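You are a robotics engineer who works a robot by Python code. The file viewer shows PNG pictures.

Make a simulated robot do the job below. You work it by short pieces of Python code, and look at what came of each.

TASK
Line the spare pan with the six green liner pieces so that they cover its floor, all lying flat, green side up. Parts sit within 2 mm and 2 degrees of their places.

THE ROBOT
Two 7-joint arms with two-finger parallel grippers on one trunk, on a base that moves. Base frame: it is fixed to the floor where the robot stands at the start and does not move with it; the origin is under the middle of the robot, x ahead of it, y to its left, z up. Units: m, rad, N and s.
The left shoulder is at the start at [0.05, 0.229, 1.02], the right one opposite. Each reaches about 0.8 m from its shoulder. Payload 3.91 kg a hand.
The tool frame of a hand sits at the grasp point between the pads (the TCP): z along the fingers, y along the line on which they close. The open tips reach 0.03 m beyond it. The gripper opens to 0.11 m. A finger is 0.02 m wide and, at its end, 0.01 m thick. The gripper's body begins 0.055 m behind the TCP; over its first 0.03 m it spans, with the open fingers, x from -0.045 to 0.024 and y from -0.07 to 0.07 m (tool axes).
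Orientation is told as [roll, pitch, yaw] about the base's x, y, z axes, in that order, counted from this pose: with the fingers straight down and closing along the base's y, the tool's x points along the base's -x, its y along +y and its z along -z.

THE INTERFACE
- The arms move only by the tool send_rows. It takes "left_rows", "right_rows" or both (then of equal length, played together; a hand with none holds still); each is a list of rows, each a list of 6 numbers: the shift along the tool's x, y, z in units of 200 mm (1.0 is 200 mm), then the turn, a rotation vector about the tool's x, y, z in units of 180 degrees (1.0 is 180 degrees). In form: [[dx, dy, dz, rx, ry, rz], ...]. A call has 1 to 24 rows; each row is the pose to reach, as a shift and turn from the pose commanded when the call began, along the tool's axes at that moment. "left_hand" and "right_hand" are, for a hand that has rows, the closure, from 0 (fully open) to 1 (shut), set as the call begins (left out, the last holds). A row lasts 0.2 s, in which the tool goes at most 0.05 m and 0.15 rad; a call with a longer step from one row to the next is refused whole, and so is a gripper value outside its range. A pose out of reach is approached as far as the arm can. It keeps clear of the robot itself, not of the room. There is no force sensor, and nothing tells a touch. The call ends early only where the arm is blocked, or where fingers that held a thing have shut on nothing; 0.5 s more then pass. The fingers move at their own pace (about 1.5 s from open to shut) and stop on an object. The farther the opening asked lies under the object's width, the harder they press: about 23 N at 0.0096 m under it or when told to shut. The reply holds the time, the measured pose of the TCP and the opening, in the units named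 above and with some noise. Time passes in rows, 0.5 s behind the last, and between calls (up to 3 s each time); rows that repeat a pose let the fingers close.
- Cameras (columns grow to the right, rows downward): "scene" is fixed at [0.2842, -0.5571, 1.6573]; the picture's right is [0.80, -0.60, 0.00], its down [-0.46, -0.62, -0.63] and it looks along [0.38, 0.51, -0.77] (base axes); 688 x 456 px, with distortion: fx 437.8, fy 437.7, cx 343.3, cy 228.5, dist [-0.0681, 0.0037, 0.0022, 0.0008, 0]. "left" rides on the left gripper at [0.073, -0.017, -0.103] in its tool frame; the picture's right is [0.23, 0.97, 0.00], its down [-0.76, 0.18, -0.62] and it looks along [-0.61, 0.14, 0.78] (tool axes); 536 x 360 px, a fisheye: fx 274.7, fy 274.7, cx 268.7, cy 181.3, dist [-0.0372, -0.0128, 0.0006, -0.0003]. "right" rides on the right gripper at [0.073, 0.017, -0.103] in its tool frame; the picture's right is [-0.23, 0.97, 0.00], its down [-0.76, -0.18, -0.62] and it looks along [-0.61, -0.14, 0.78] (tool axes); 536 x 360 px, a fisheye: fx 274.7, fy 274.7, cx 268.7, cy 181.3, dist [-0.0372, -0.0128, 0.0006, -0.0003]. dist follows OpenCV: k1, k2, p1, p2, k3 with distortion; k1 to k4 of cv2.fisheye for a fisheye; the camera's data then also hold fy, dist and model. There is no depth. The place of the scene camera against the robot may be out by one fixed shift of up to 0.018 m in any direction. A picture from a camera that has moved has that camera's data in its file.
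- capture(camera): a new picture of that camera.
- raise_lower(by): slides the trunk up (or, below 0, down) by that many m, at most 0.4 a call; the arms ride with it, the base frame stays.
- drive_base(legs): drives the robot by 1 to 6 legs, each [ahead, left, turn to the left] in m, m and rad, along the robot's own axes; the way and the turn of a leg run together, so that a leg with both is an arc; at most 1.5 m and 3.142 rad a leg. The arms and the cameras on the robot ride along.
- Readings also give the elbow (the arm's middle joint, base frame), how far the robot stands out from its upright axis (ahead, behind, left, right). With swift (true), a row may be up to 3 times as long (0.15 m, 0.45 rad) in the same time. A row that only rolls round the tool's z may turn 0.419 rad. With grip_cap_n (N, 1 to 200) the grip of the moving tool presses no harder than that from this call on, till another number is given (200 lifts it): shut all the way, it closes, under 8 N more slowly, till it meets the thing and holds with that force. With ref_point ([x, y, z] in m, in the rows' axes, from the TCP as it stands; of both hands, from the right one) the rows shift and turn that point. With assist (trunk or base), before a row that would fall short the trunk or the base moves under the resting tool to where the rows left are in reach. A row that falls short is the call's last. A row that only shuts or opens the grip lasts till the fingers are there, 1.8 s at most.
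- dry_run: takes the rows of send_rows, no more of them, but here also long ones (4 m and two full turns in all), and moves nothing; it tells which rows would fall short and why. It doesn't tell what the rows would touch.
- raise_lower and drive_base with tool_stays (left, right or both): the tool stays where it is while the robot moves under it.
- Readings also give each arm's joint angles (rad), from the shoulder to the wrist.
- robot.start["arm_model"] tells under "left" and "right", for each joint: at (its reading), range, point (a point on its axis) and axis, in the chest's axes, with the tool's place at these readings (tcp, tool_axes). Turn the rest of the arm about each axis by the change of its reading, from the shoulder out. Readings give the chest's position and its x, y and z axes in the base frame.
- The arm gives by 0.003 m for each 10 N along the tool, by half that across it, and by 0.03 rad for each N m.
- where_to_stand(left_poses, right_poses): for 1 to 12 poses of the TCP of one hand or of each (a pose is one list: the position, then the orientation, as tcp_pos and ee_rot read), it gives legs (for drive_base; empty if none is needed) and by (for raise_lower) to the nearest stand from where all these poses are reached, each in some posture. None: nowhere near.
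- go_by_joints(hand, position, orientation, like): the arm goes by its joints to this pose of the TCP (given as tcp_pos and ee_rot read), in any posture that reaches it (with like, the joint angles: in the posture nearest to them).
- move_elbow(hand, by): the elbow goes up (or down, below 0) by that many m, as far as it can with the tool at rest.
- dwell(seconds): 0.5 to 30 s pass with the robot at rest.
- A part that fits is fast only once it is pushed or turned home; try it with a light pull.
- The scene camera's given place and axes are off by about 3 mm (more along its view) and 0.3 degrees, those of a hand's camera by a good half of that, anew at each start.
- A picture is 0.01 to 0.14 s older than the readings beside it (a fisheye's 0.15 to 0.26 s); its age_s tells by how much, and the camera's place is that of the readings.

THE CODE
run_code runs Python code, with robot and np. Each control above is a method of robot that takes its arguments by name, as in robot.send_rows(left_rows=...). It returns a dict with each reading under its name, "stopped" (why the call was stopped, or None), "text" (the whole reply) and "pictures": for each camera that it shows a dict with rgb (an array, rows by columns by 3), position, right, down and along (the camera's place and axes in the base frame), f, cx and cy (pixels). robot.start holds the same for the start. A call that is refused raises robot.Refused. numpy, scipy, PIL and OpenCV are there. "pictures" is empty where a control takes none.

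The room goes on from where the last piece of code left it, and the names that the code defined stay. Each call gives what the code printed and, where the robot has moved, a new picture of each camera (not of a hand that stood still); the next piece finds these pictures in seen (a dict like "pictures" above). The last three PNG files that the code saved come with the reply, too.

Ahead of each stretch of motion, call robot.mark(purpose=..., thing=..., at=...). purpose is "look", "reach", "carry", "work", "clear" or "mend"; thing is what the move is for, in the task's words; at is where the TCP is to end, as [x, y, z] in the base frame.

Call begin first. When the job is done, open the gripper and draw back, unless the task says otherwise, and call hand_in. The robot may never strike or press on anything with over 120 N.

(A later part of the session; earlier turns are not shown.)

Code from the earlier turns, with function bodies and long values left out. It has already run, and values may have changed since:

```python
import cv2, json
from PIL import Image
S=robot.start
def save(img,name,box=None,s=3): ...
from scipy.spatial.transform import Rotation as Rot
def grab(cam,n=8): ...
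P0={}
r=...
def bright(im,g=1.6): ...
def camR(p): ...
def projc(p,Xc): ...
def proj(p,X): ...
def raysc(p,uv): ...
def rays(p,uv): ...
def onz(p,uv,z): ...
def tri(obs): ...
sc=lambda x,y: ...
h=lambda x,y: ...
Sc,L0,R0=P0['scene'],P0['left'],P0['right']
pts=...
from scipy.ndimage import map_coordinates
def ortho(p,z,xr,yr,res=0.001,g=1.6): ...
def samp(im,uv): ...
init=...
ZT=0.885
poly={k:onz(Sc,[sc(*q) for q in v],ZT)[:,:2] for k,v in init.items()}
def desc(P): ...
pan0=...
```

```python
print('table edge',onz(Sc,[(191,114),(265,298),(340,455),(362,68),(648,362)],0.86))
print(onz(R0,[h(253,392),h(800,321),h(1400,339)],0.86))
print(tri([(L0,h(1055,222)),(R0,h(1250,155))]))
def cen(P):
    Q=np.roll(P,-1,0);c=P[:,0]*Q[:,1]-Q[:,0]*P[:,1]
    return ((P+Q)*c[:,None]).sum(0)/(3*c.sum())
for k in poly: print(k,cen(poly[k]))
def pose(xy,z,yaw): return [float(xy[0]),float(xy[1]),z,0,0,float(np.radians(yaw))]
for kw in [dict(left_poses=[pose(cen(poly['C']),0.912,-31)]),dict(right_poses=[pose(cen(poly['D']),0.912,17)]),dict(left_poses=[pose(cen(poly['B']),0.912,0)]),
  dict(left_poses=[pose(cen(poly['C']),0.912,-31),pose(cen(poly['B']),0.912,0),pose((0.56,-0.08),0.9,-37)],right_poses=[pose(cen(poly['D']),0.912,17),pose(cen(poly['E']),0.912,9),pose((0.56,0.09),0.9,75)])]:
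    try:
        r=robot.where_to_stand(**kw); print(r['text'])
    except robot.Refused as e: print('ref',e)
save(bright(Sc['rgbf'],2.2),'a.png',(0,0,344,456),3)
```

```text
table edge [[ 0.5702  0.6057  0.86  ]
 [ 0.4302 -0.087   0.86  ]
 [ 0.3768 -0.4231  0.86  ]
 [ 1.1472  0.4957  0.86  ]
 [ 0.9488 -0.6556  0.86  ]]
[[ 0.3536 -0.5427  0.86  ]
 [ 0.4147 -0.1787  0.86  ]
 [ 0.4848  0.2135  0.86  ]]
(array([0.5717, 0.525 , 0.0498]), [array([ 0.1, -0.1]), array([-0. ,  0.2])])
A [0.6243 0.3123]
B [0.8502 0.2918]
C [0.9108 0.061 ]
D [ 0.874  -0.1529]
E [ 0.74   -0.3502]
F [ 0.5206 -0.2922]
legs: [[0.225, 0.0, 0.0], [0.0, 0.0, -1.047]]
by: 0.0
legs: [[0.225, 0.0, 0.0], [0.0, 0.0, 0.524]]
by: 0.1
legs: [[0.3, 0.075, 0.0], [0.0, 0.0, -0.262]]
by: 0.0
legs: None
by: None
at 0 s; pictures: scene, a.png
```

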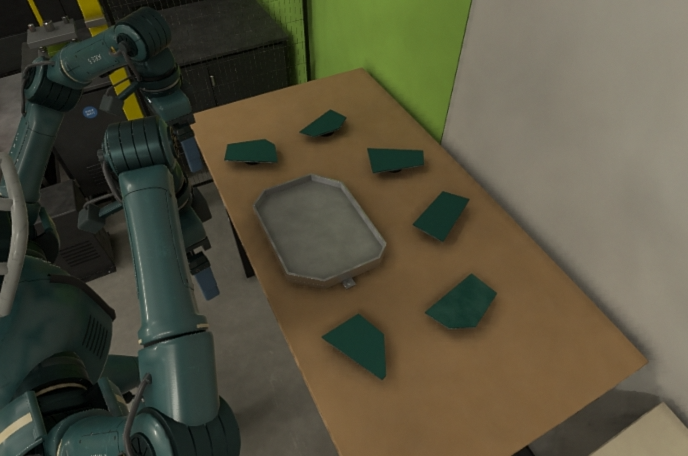

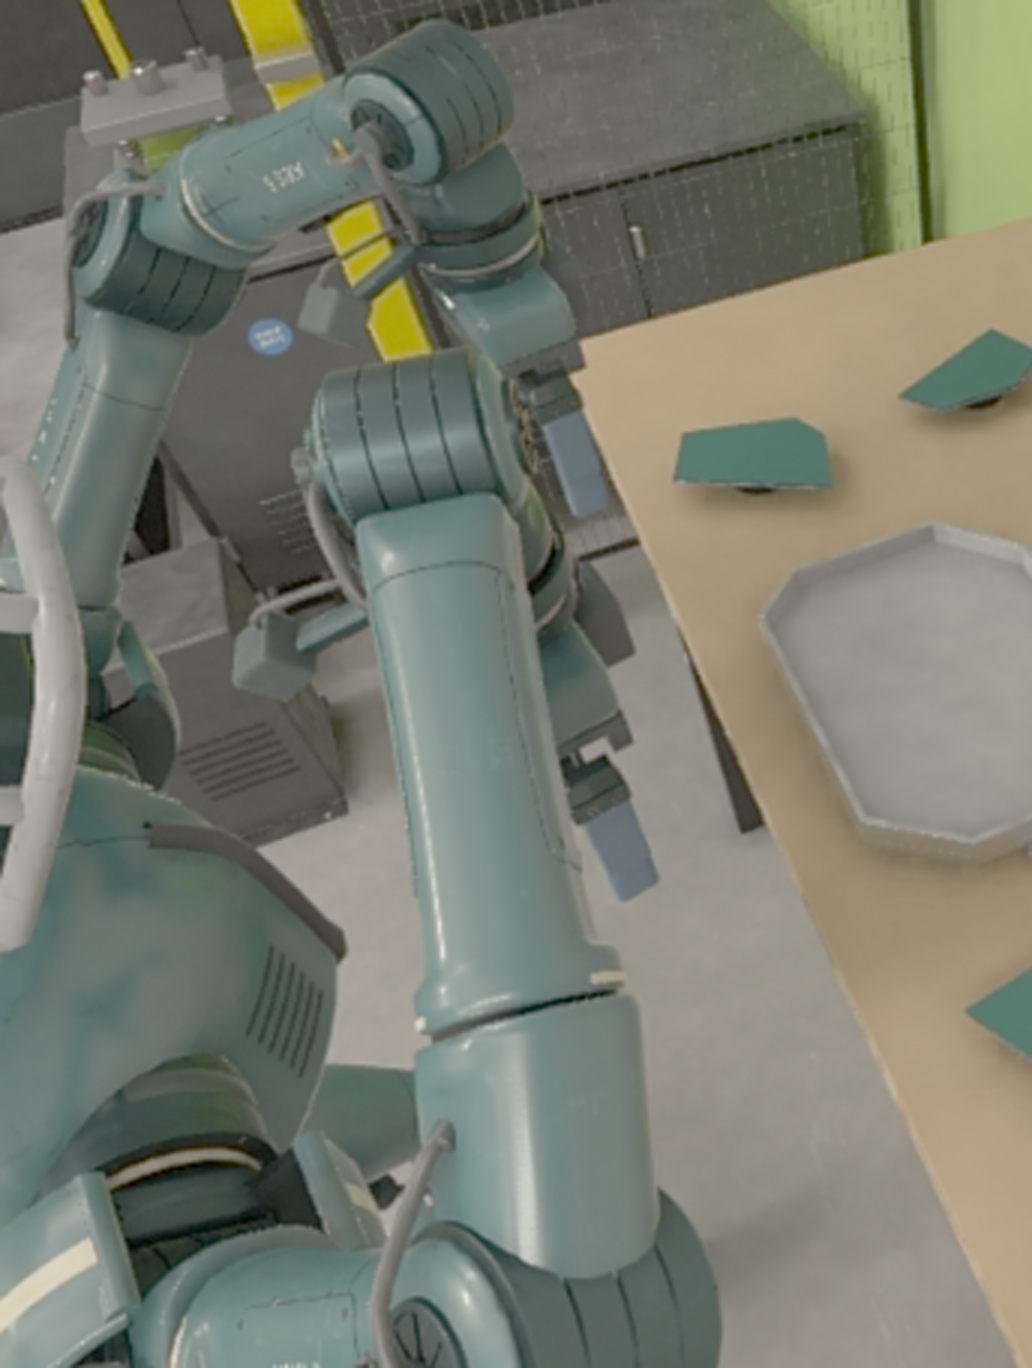

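```python
def ony(p,uv,y):
    d=rays(p,uv); return p['position']+d*((y-p['position'][1])/d[:,1])[:,None]
for y in (0,-0.05,-0.1):
    print(y,ony(Sc,[h(343,940),h(240,840),h(325,1070),h(300,1130),h(150,790)],y))
print(onz(Sc,[h(410,1070),h(385,1190),h(330,1070)],0.1))
AM=S['arm_model']
def fk(hand,q,full=False):
    m=AM[hand]; R=np.eye(3); t=np.zeros(3); pts=[];axs=[]
    for i in range(7):
        a=np.array(m['axis'][i]);a/=np.linalg.norm(a);p=np.array(m['point'][i])
        pts.append(R@p+t);axs.append(R@a)
        Ri=Rot.from_rotvec(a*(q[i]-m['at'][i])).as_matrix()
        t=t+R@(p-Ri@p); R=R@Ri
    P=R@np.array(m['tcp'])+t; RR=R@np.array(m['tool_axes']).T
    return (P,RR,np.array(pts),np.array(axs)) if full else (P,RR)
print(fk('left',S['left_joint angles']))
print(fk('left',[0,0,0,0,0,0,0],True)); print(fk('right',[0,0,0,0,0,0,0],True))
save(bright(Sc['rgbf'],2.2),'a.png',(0,230,200,456),6)
```

```text
0 [[0.1714 0.     0.9475]
 [0.1635 0.     1.068 ]
 [0.1105 0.     0.8335]
 [0.0711 0.     0.7849]
 [0.1461 0.     1.1302]]
-0.05 [[ 0.1815 -0.05    1.0112]
 [ 0.1744 -0.05    1.1209]
 [ 0.1261 -0.05    0.9075]
 [ 0.0903 -0.05    0.8632]
 [ 0.1585 -0.05    1.1775]]
-0.1 [[ 0.1917 -0.1     1.0749]
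 [ 0.1852 -0.1     1.1737]
 [ 0.1416 -0.1     0.9814]
 [ 0.1094 -0.1     0.9415]
 [ 0.1709 -0.1     1.2248]]
[[ 0.0458  0.4318  0.1   ]
 [-0.0344  0.3036  0.1   ]
 [-0.0389  0.4923  0.1   ]]
(array([0.4067, 0.0915, 0.1549]), array([[-1.    , -0.0021, -0.0009],
       [-0.0021,  1.    , -0.0002],
       [ 0.0009, -0.0002, -1.    ]]))
(array([ 0.0499,  0.2289, -0.8001]), array([[-1.    ,  0.    ,  0.    ],
       [ 0.    ,  1.    , -0.0001],
       [-0.    , -0.0001, -1.    ]]), array([[ 0.05  ,  0.1646,  0.    ],
       [ 0.05  ,  0.229 ,  0.    ],
       [ 0.05  ,  0.229 , -0.093 ],
       [ 0.07  ,  0.2289, -0.3101],
       [ 0.0501,  0.2289, -0.4061],
       [ 0.05  ,  0.2289, -0.6101],
       [ 0.05  ,  0.2289, -0.6651]]), array([[ 0.    , -1.    ,  0.    ],
       [ 1.    ,  0.    , -0.0001],
       [ 0.0001,  0.0001,  1.    ],
       [-0.0001, -1.    ,  0.0001],
       [ 0.0001,  0.    ,  1.    ],
       [ 0.    , -1.    ,  0.0001],
       [-0.    ,  0.0001,  1.    ]]))
(array([ 0.05  , -0.2292, -0.8   ]), array([[-1.    , -0.0001, -0.0001],
       [-0.0001,  1.    , -0.0003],
       [ 0.0001, -0.0003, -1.    ]]), array([[ 0.05  , -0.1646,  0.    ],
       [ 0.05  , -0.229 ,  0.    ],
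       [ 0.05  , -0.229 , -0.093 ],
       [ 0.07  , -0.2291, -0.31  ],
       [ 0.05  , -0.229 , -0.406 ],
       [ 0.0499, -0.2291, -0.61  ],
       [ 0.0499, -0.2291, -0.665 ]]), array([[ 0.    , -1.    ,  0.    ],
       [-1.    ,  0.    ,  0.    ],
       [-0.0001, -0.0001, -1.    ],
       [ 0.    , -1.    ,  0.0002],
       [-0.0002, -0.0002, -1.    ],
       [ 0.    , -1.    ,  0.0002],
       [-0.0001, -0.0003, -1.    ]]))
at 0 s; pictures: a.png
```

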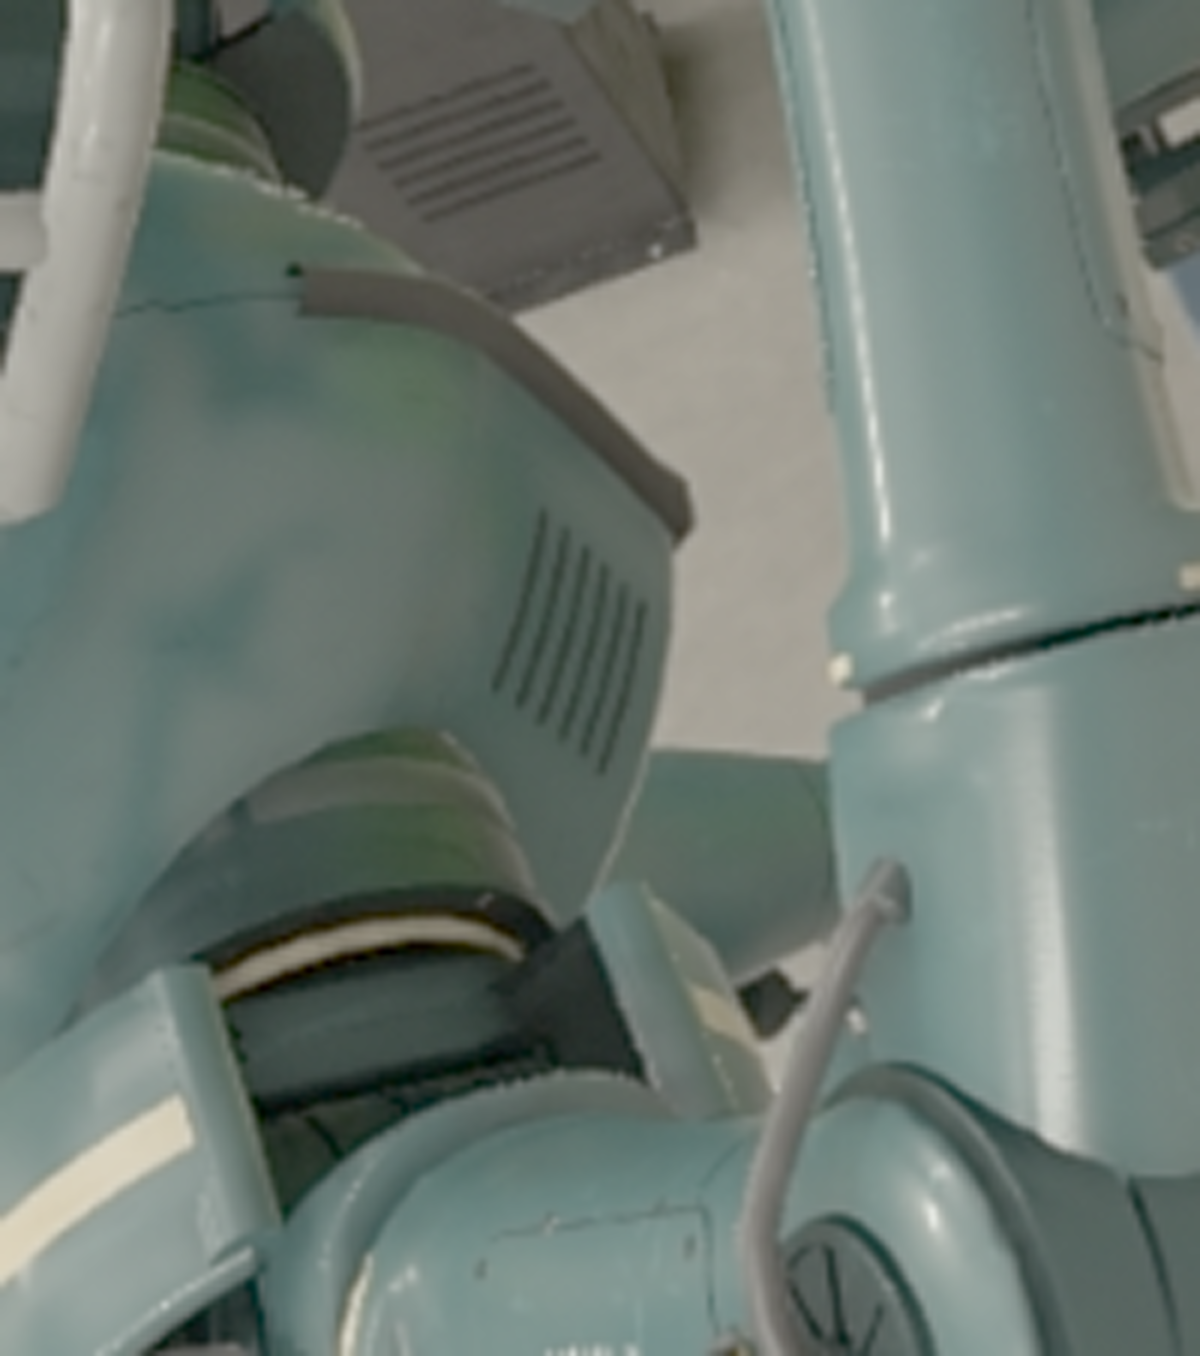

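```python
im=cv2.resize(bright(Sc['rgbf'],2.0),None,fx=3,fy=3,interpolation=cv2.INTER_CUBIC)
for x in (0.1,0.15,0.2,0.25):
    for z in (0.3,0.5,0.6,0.7,0.8,0.9):
        u=proj(Sc,[x,0,z])[0]*3+1
        cv2.circle(im,tuple(int(a) for a in u),3,(255,0,0),-1); cv2.putText(im,f'{x},{z}',tuple(int(a) for a in u),0,0.35,(255,255,0))
    print(x,proj(R0,[[x,0,z] for z in (0.3,0.6,0.7,0.85)]).round().tolist())
Image.fromarray(im[750:1368,150:800]).resize((1300,1236)).save('a.png')
def Rtool(rpy): return Rot.from_euler('xyz',rpy).as_matrix()@np.diag([-1.,1,-1])
for c,nm in(('left','b.png'),('right','c.png')):
    p=P0[c]; T=np.array(S[c+'_tcp_pos']);Rt=Rtool(S[c+'_ee_rot'])
    print(c,Rt.T@(p['position']-T),Rt.T@camR(p))
    im=cv2.resize(bright(p['rgbf'],2.0),None,fx=8,fy=8,interpolation=cv2.INTER_CUBIC)
    for sx in(-1,1):
        for sy in(-1,1):
            for z in(0.03,0.02,0.01,0):
                u=proj(p,T+Rt@np.array([sx*0.01,sy*0.055,z]))[0]*8+3.5
                cv2.circle(im,tuple(int(a) for a in u),3,(255,0,0),-1)
    Image.fromarray(np.hstack([im[90*8:240*8,100*8:200*8],im[90*8:240*8,340*8:440*8]])).save(nm)
```

```text
0.1 [[299.0, -43.0], [312.0, -60.0], [319.0, -69.0], [335.0, -88.0]]
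0.15 [[302.0, -31.0], [317.0, -43.0], [325.0, -50.0], [344.0, -64.0]]
0.2 [[305.0, -18.0], [321.0, -25.0], [330.0, -29.0], [351.0, -37.0]]
0.25 [[308.0, -5.0], [326.0, -7.0], [335.0, -8.0], [357.0, -8.0]]
left [ 0.0703 -0.0184 -0.1043] [[ 0.2273 -0.7616 -0.6069]
 [ 0.9738  0.1774  0.142 ]
 [-0.0005 -0.6233  0.782 ]]
right [ 0.0721  0.017  -0.102 ] [[-0.2287 -0.7614 -0.6066]
 [ 0.9735 -0.1782 -0.1434]
 [ 0.0011 -0.6234  0.7819]]
at 0 s; pictures: a.png, b.png, c.png
```

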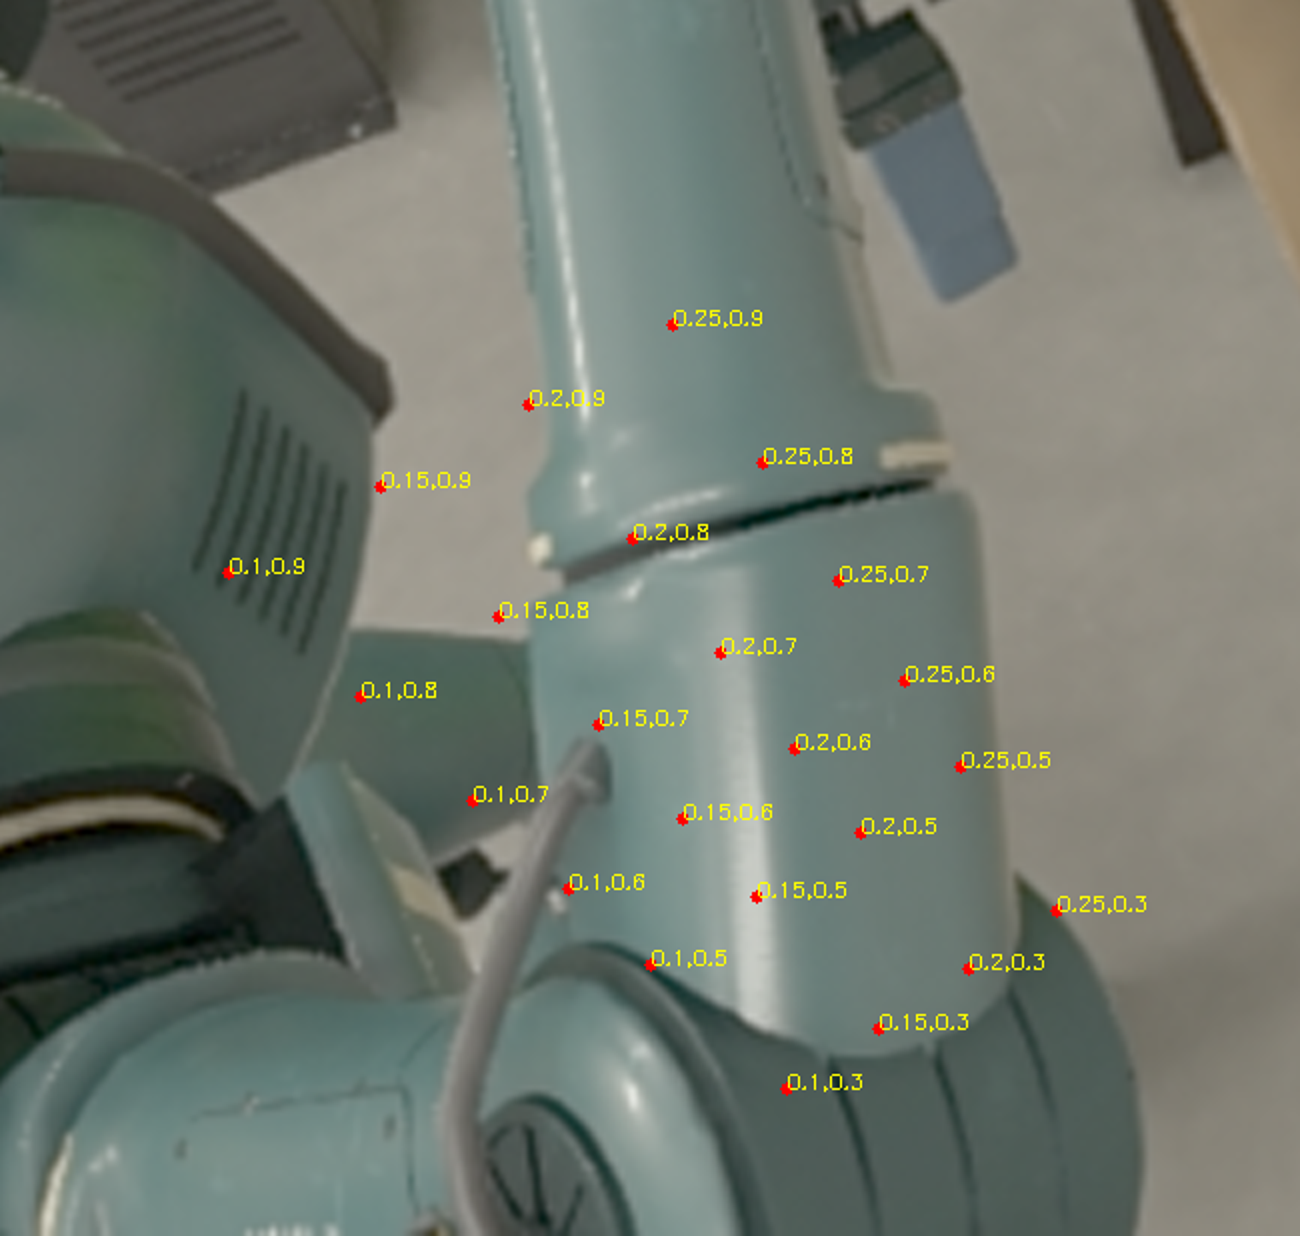

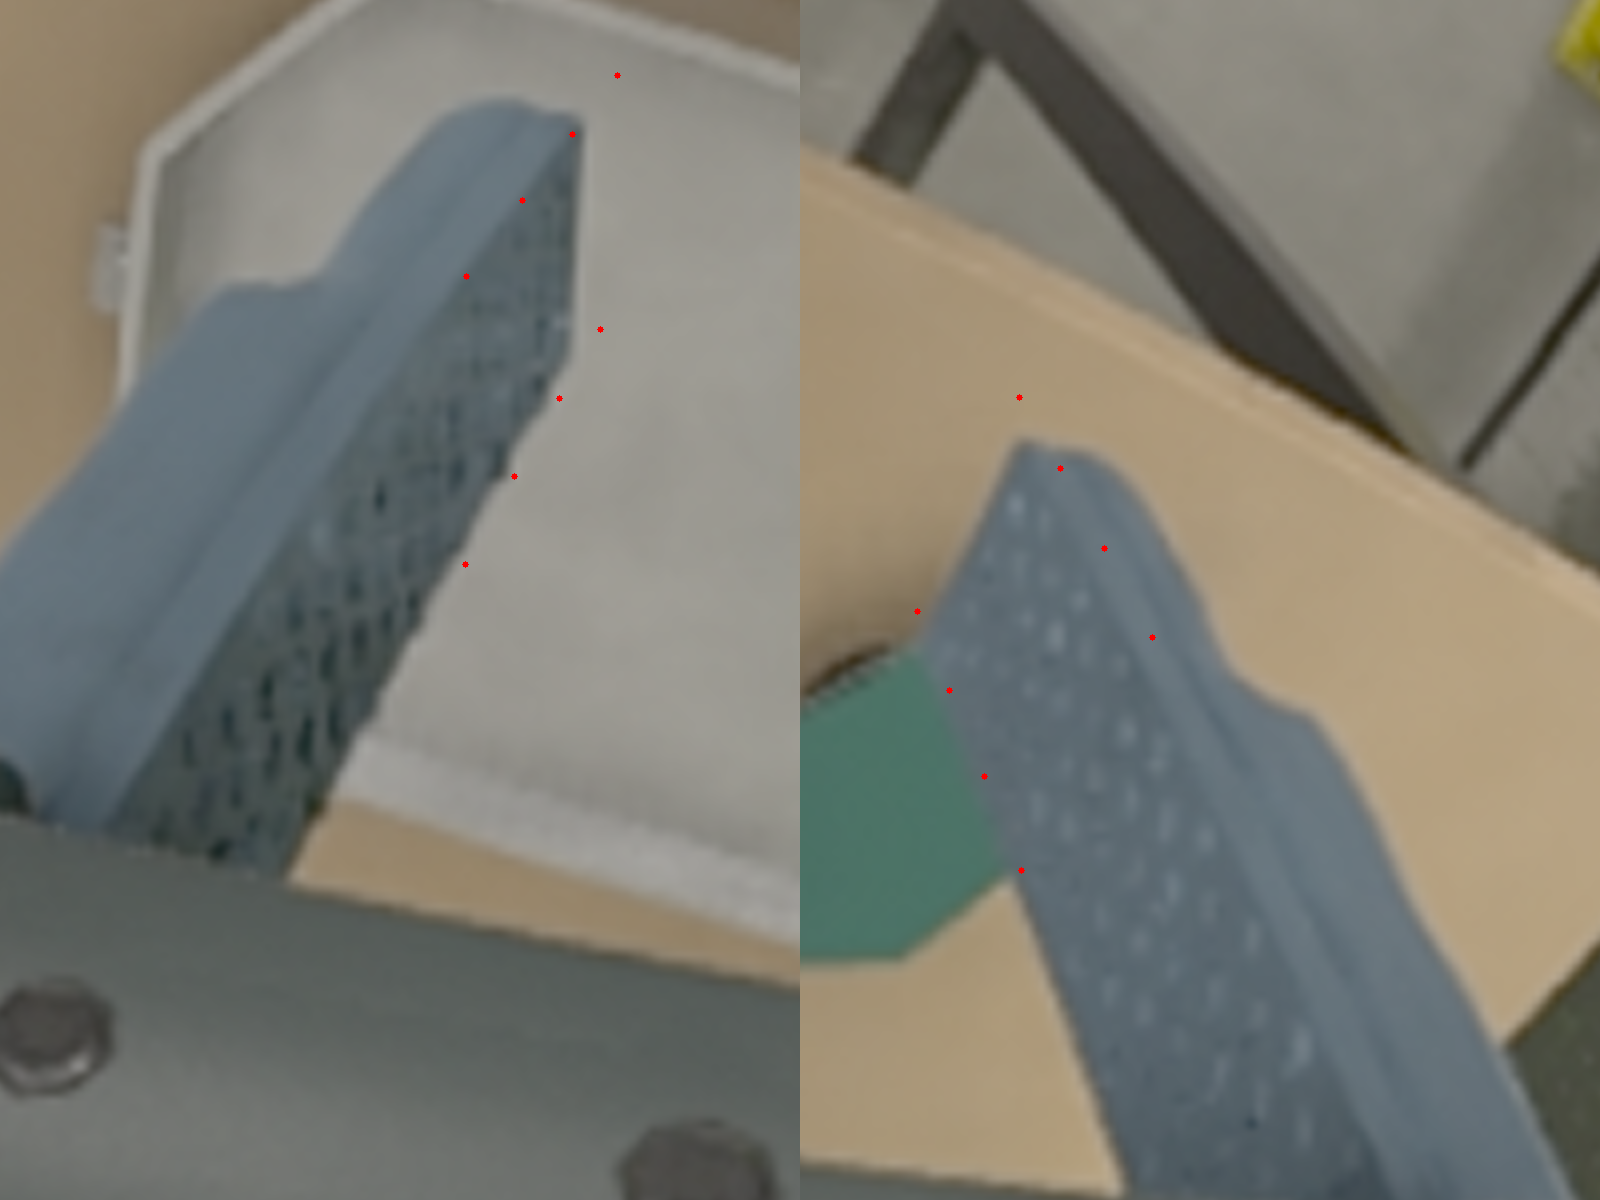

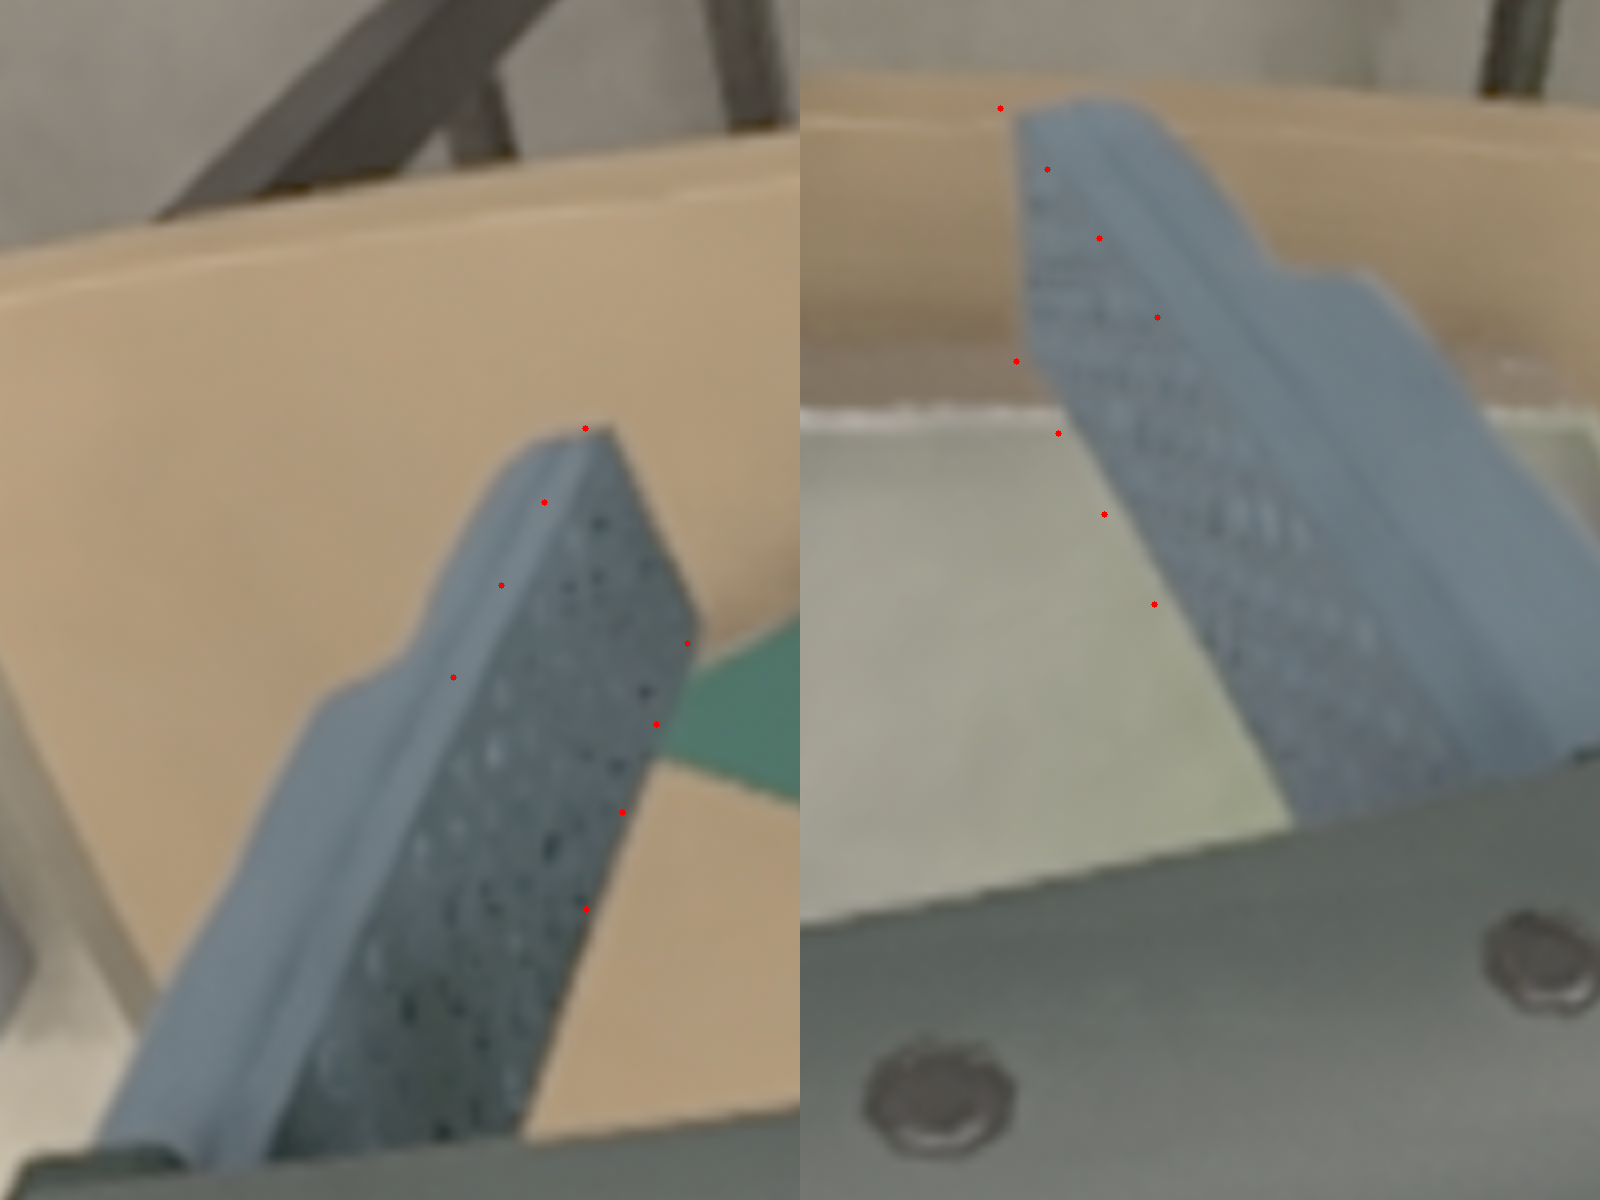

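```python
VIEWS=[]
def addview(cam,tag,r,n=6):
    p,_=grab(cam,n); p.pop('all'); p['cam']=cam;p['tag']=tag
    if cam!='scene':
        p['tcp']=np.array(r[cam+'_tcp_pos']);p['rpy']=np.array(r[cam+'_ee_rot']);p['w']=r[cam+'_gripper_width'];p['q']=r[cam+'_joint angles'];p['chest']=np.array(r['chest position']);p['chaxes']=np.array(r['chest axes'])
    VIEWS.append(p); return p
for c in P0:
    p=P0[c];p['cam']=c;p['tag']='start';p.pop('all',None)
    if c!='scene': p['tcp']=np.array(S[c+'_tcp_pos']);p['rpy']=np.array(S[c+'_ee_rot']);p['w']=0.11
    VIEWS.append(p)
robot.mark(purpose='reach',thing='green liner piece',at=[0.74,-0.35,0.912])
r=robot.raise_lower(by=0.13,tool_stays='both'); print(r['text'])
for c in ('scene','left','right'):
    p=addview(c,'raised',r)
    if c!='scene':
        Rt=Rtool(p['rpy']);print(c,Rt.T@(p['position']-p['tcp']),Rt.T@camR(p))
save(bright(VIEWS[-3]['rgbf'],2.2),'a.png',(0,130,300,456),4)
```

```text
time: 2.5
left_tcp_pos: [0.4071, 0.091, 1.1742]
left_ee_rot: [-0.002, 0.0, 0.002]
left_gripper_width: 0.11
left_joint angles: [2.164, 0.497, -1.639, 1.672, -1.028, 1.73, -1.939]
left_elbow: [0.2851, 0.3599, 1.3073]
right_tcp_pos: [0.3174, -0.1525, 1.1695]
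right_ee_rot: [0.001, 0.0, 0.002]
right_gripper_width: 0.11
right_joint angles: [2.278, 0.78, -1.62, 2.056, -0.913, 1.728, -1.826]
right_elbow: [0.2273, -0.4359, 1.3005]
trunk travel left (down, up): [-0.37, 0.133]
robot x, y, heading: [-0.0002, 0.0025, -0.003]
stands out: [0.452, 0.295, 0.42, 0.493]
chest position: [-0.0007, -0.0001, 1.1486]
chest axes: [[1.0, 0.0, -0.0001], [0.0, 1.0, 0.0], [0.0001, 0.0, 1.0]]
left [ 0.0706 -0.0162 -0.1035] [[ 0.2283 -0.7606 -0.6078]
 [ 0.9736  0.1789  0.1419]
 [ 0.0009 -0.6241  0.7813]]
right [ 0.0717  0.017  -0.1023] [[-0.2289 -0.7616 -0.6063]
 [ 0.9734 -0.1781 -0.1438]
 [ 0.0015 -0.6231  0.7822]]
at 2 s; pictures: scene, a.png
```

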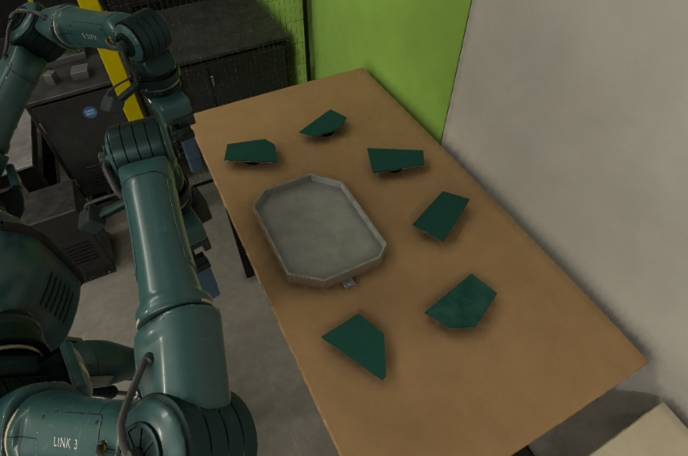

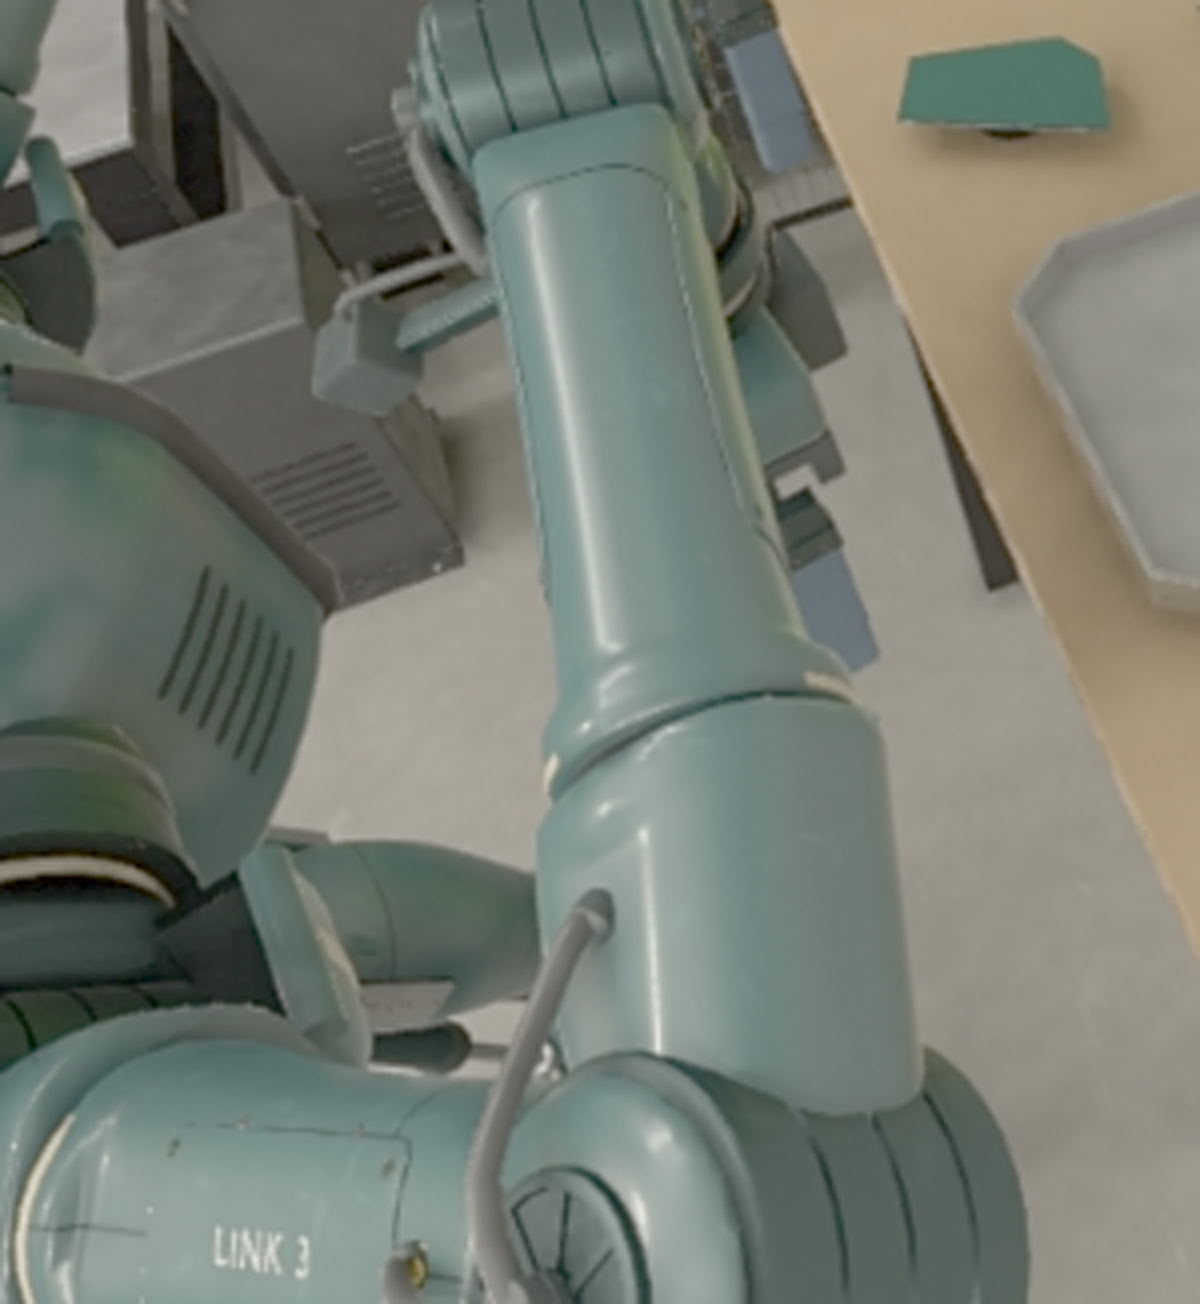

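```python
for y in (0,0.04,0.08):
    print(y,ony(Sc,[(68,337),(82,339),(100,341),(133,349)],y))
for v in VIEWS:
    if v['cam']!='scene': print(v['cam'],v['position'],v['right'],v['along'],v['tcp'],v['rpy'])
for a,b in ((1,4),(2,5)):
    A=VIEWS[a]['rgbf'].mean(2);B=VIEWS[b]['rgbf'].mean(2)
    sl=(slice(70,220),slice(180,340)) if a==1 else (slice(90,210),slice(190,360))
    print(cv2.findTransformECC(A[sl],B[sl],np.eye(2,3,dtype=np.float32),cv2.MOTION_TRANSLATION))
for rr in (S,r):
    for hnd in('left','right'):
        Pp,RR=fk(hnd,rr[hnd+'_joint angles']); print(hnd,Pp+rr['chest position'],rr[hnd+'_tcp_pos'],Rot.from_matrix(RR@np.diag([-1,1,-1])).as_euler('xyz'))
```

```text
0 [[0.0865 0.     0.9504]
 [0.1004 0.     0.9253]
 [0.1201 0.     0.8924]
 [0.1547 0.     0.811 ]]
0.04 [[0.0723 0.04   0.8997]
 [0.0872 0.04   0.8728]
 [0.1084 0.04   0.8375]
 [0.1454 0.04   0.7502]]
0.08 [[0.0581 0.08   0.8489]
 [0.074  0.08   0.8202]
 [0.0966 0.08   0.7826]
 [0.1361 0.08   0.6894]]
left [0.337  0.0726 1.2793] [-0.2292  0.9733 -0.0015] [ 0.6067  0.1417 -0.7823] [0.4073 0.0909 1.175 ] [-0.002  0.     0.002]
right [ 0.2454 -0.1353  1.273 ] [ 0.2267  0.9739 -0.0001] [ 0.6069 -0.1414 -0.7821] [ 0.3175 -0.1521  1.171 ] [0.001 0.    0.002]
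left [0.3365 0.0749 1.2777] [-0.2303  0.9732 -0.0028] [ 0.6075  0.1415 -0.7816] [0.4071 0.091  1.1742] [-0.002  0.     0.002]
right [ 0.2457 -0.1357  1.2718] [ 0.2269  0.9739 -0.0006] [ 0.6065 -0.1418 -0.7823] [ 0.3174 -0.1525  1.1695] [0.001 0.    0.002]
(0.9717334905399145, array([[1.    , 0.    , 0.4532],
       [0.    , 1.    , 0.1554]], dtype=float32))
(0.9617556755412162, array([[1.    , 0.    , 0.1964],
       [0.    , 1.    , 0.0645]], dtype=float32))
left [0.4067 0.0923 1.1748] [0.4073, 0.0909, 1.175] [-0.0002  0.0009  0.0021]
right [ 0.3182 -0.1515  1.171 ] [0.3175, -0.1521, 1.171] [-0.0004  0.     -0.0006]
left [0.4062 0.0907 1.1729] [0.4071, 0.091, 1.1742] [0.0001 0.     0.0013]
right [ 0.3175 -0.1522  1.1688] [0.3174, -0.1525, 1.1695] [-0.0013  0.0004  0.0009]
at 2 s; pictures: none, as the robot has not moved
```

```python
robot.mark(purpose='reach',thing='green liner piece',at=[0.74,-0.35,0.912])
r=robot.drive_base(legs=[[0.218,0.100,-0.183]]); print(r['text'])
for c in ('scene','left','right'):
    p=addview(c,'stand1',r)
    if c!='scene':
        Rt=Rtool(p['rpy']);print(c,Rt.T@(p['position']-p['tcp']),Rt.T@camR(p))
save(bright(VIEWS[-3]['rgbf'],2.2),'a.png',(0,130,400,456),3)
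```

```text
time: 4.5
left_tcp_pos: [0.6426, 0.0961, 1.1743]
left_ee_rot: [-0.003, 0.0, -0.18]
left_gripper_width: 0.11
left_joint angles: [2.166, 0.497, -1.637, 1.67, -1.026, 1.733, -1.939]
left_elbow: [0.5686, 0.3794, 1.3059]
right_tcp_pos: [0.5119, -0.1273, 1.1698]
right_ee_rot: [-0.001, 0.0, -0.182]
right_gripper_width: 0.11
right_joint angles: [2.279, 0.78, -1.618, 2.054, -0.911, 1.73, -1.826]
right_elbow: [0.3696, -0.3871, 1.3023]
trunk travel left (down, up): [-0.369, 0.134]
robot x, y, heading: [0.2254, 0.0781, -0.183]
stands out: [0.452, 0.295, 0.42, 0.492]
chest position: [0.2258, 0.0811, 1.1485]
chest axes: [[0.9835, -0.1808, -0.0004], [0.1808, 0.9835, -0.0002], [0.0004, 0.0001, 1.0]]
left [ 0.071  -0.0162 -0.1044] [[ 0.228  -0.762  -0.6061]
 [ 0.9737  0.1771  0.1435]
 [-0.002  -0.6229  0.7823]]
right [ 0.0723  0.0157 -0.1041] [[-0.2267 -0.7622 -0.6063]
 [ 0.974  -0.1787 -0.1395]
 [-0.002  -0.6222  0.7829]]
at 5 s; pictures: scene, right, left, a.png
```

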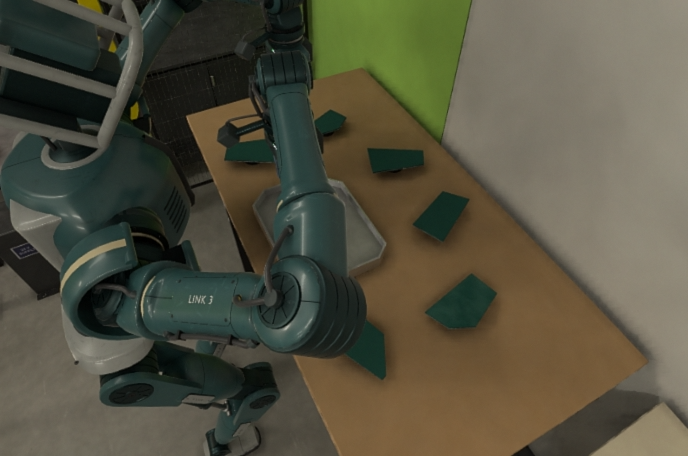

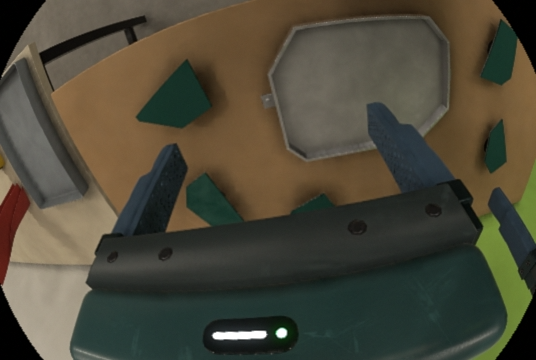

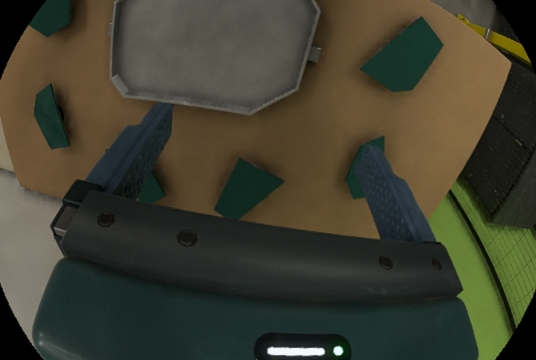

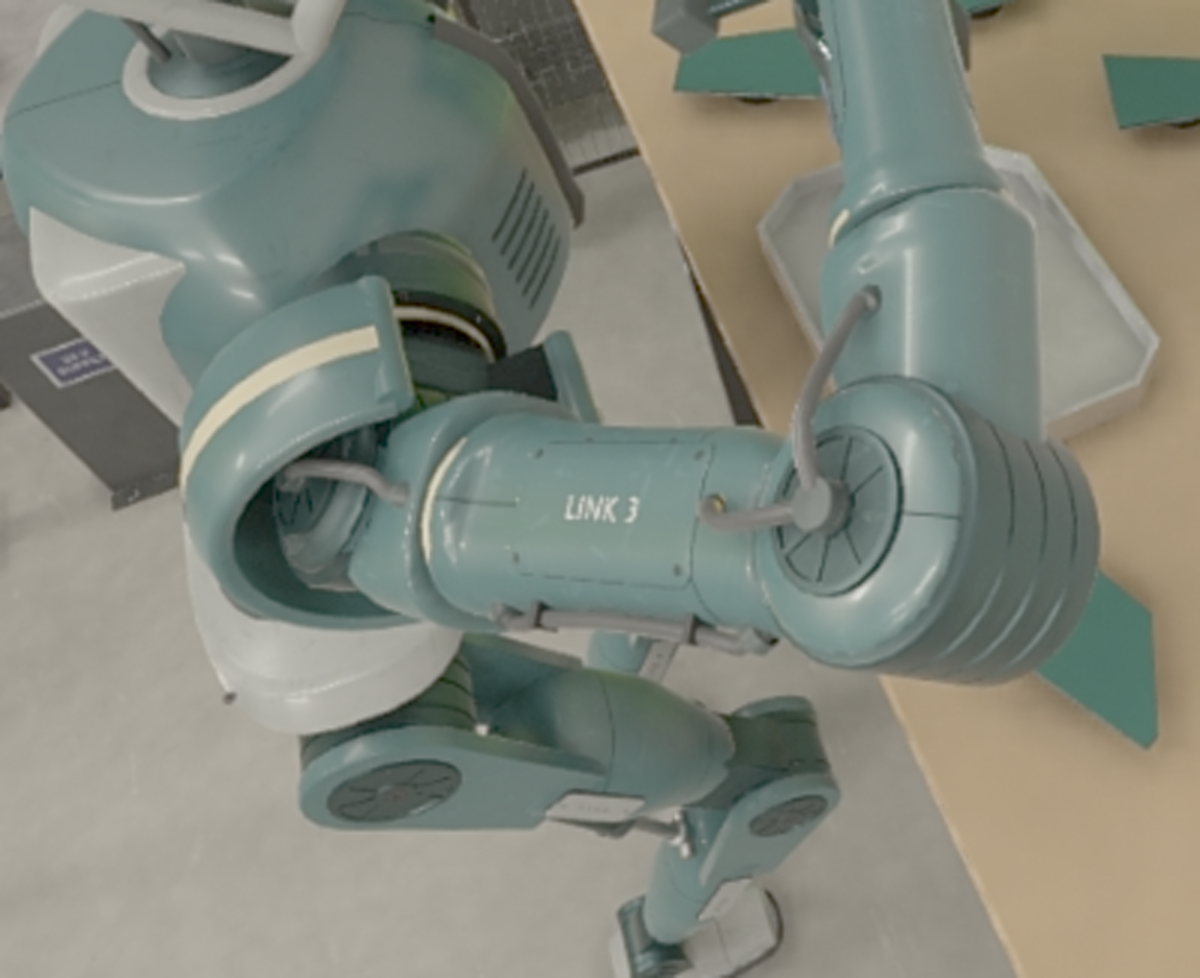

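```python
L1,R1=VIEWS[-2],VIEWS[-1]
save(bright(L1['rgbf']),'a.png',(95,0,335,130),7)
save(bright(R1['rgbf']),'b.png',(250,0,470,175),7)
save(bright(L1['rgbf']),'c.png',(200,0,460,230),6)
```

```text
at 5 s; pictures: a.png, b.png, c.png
```

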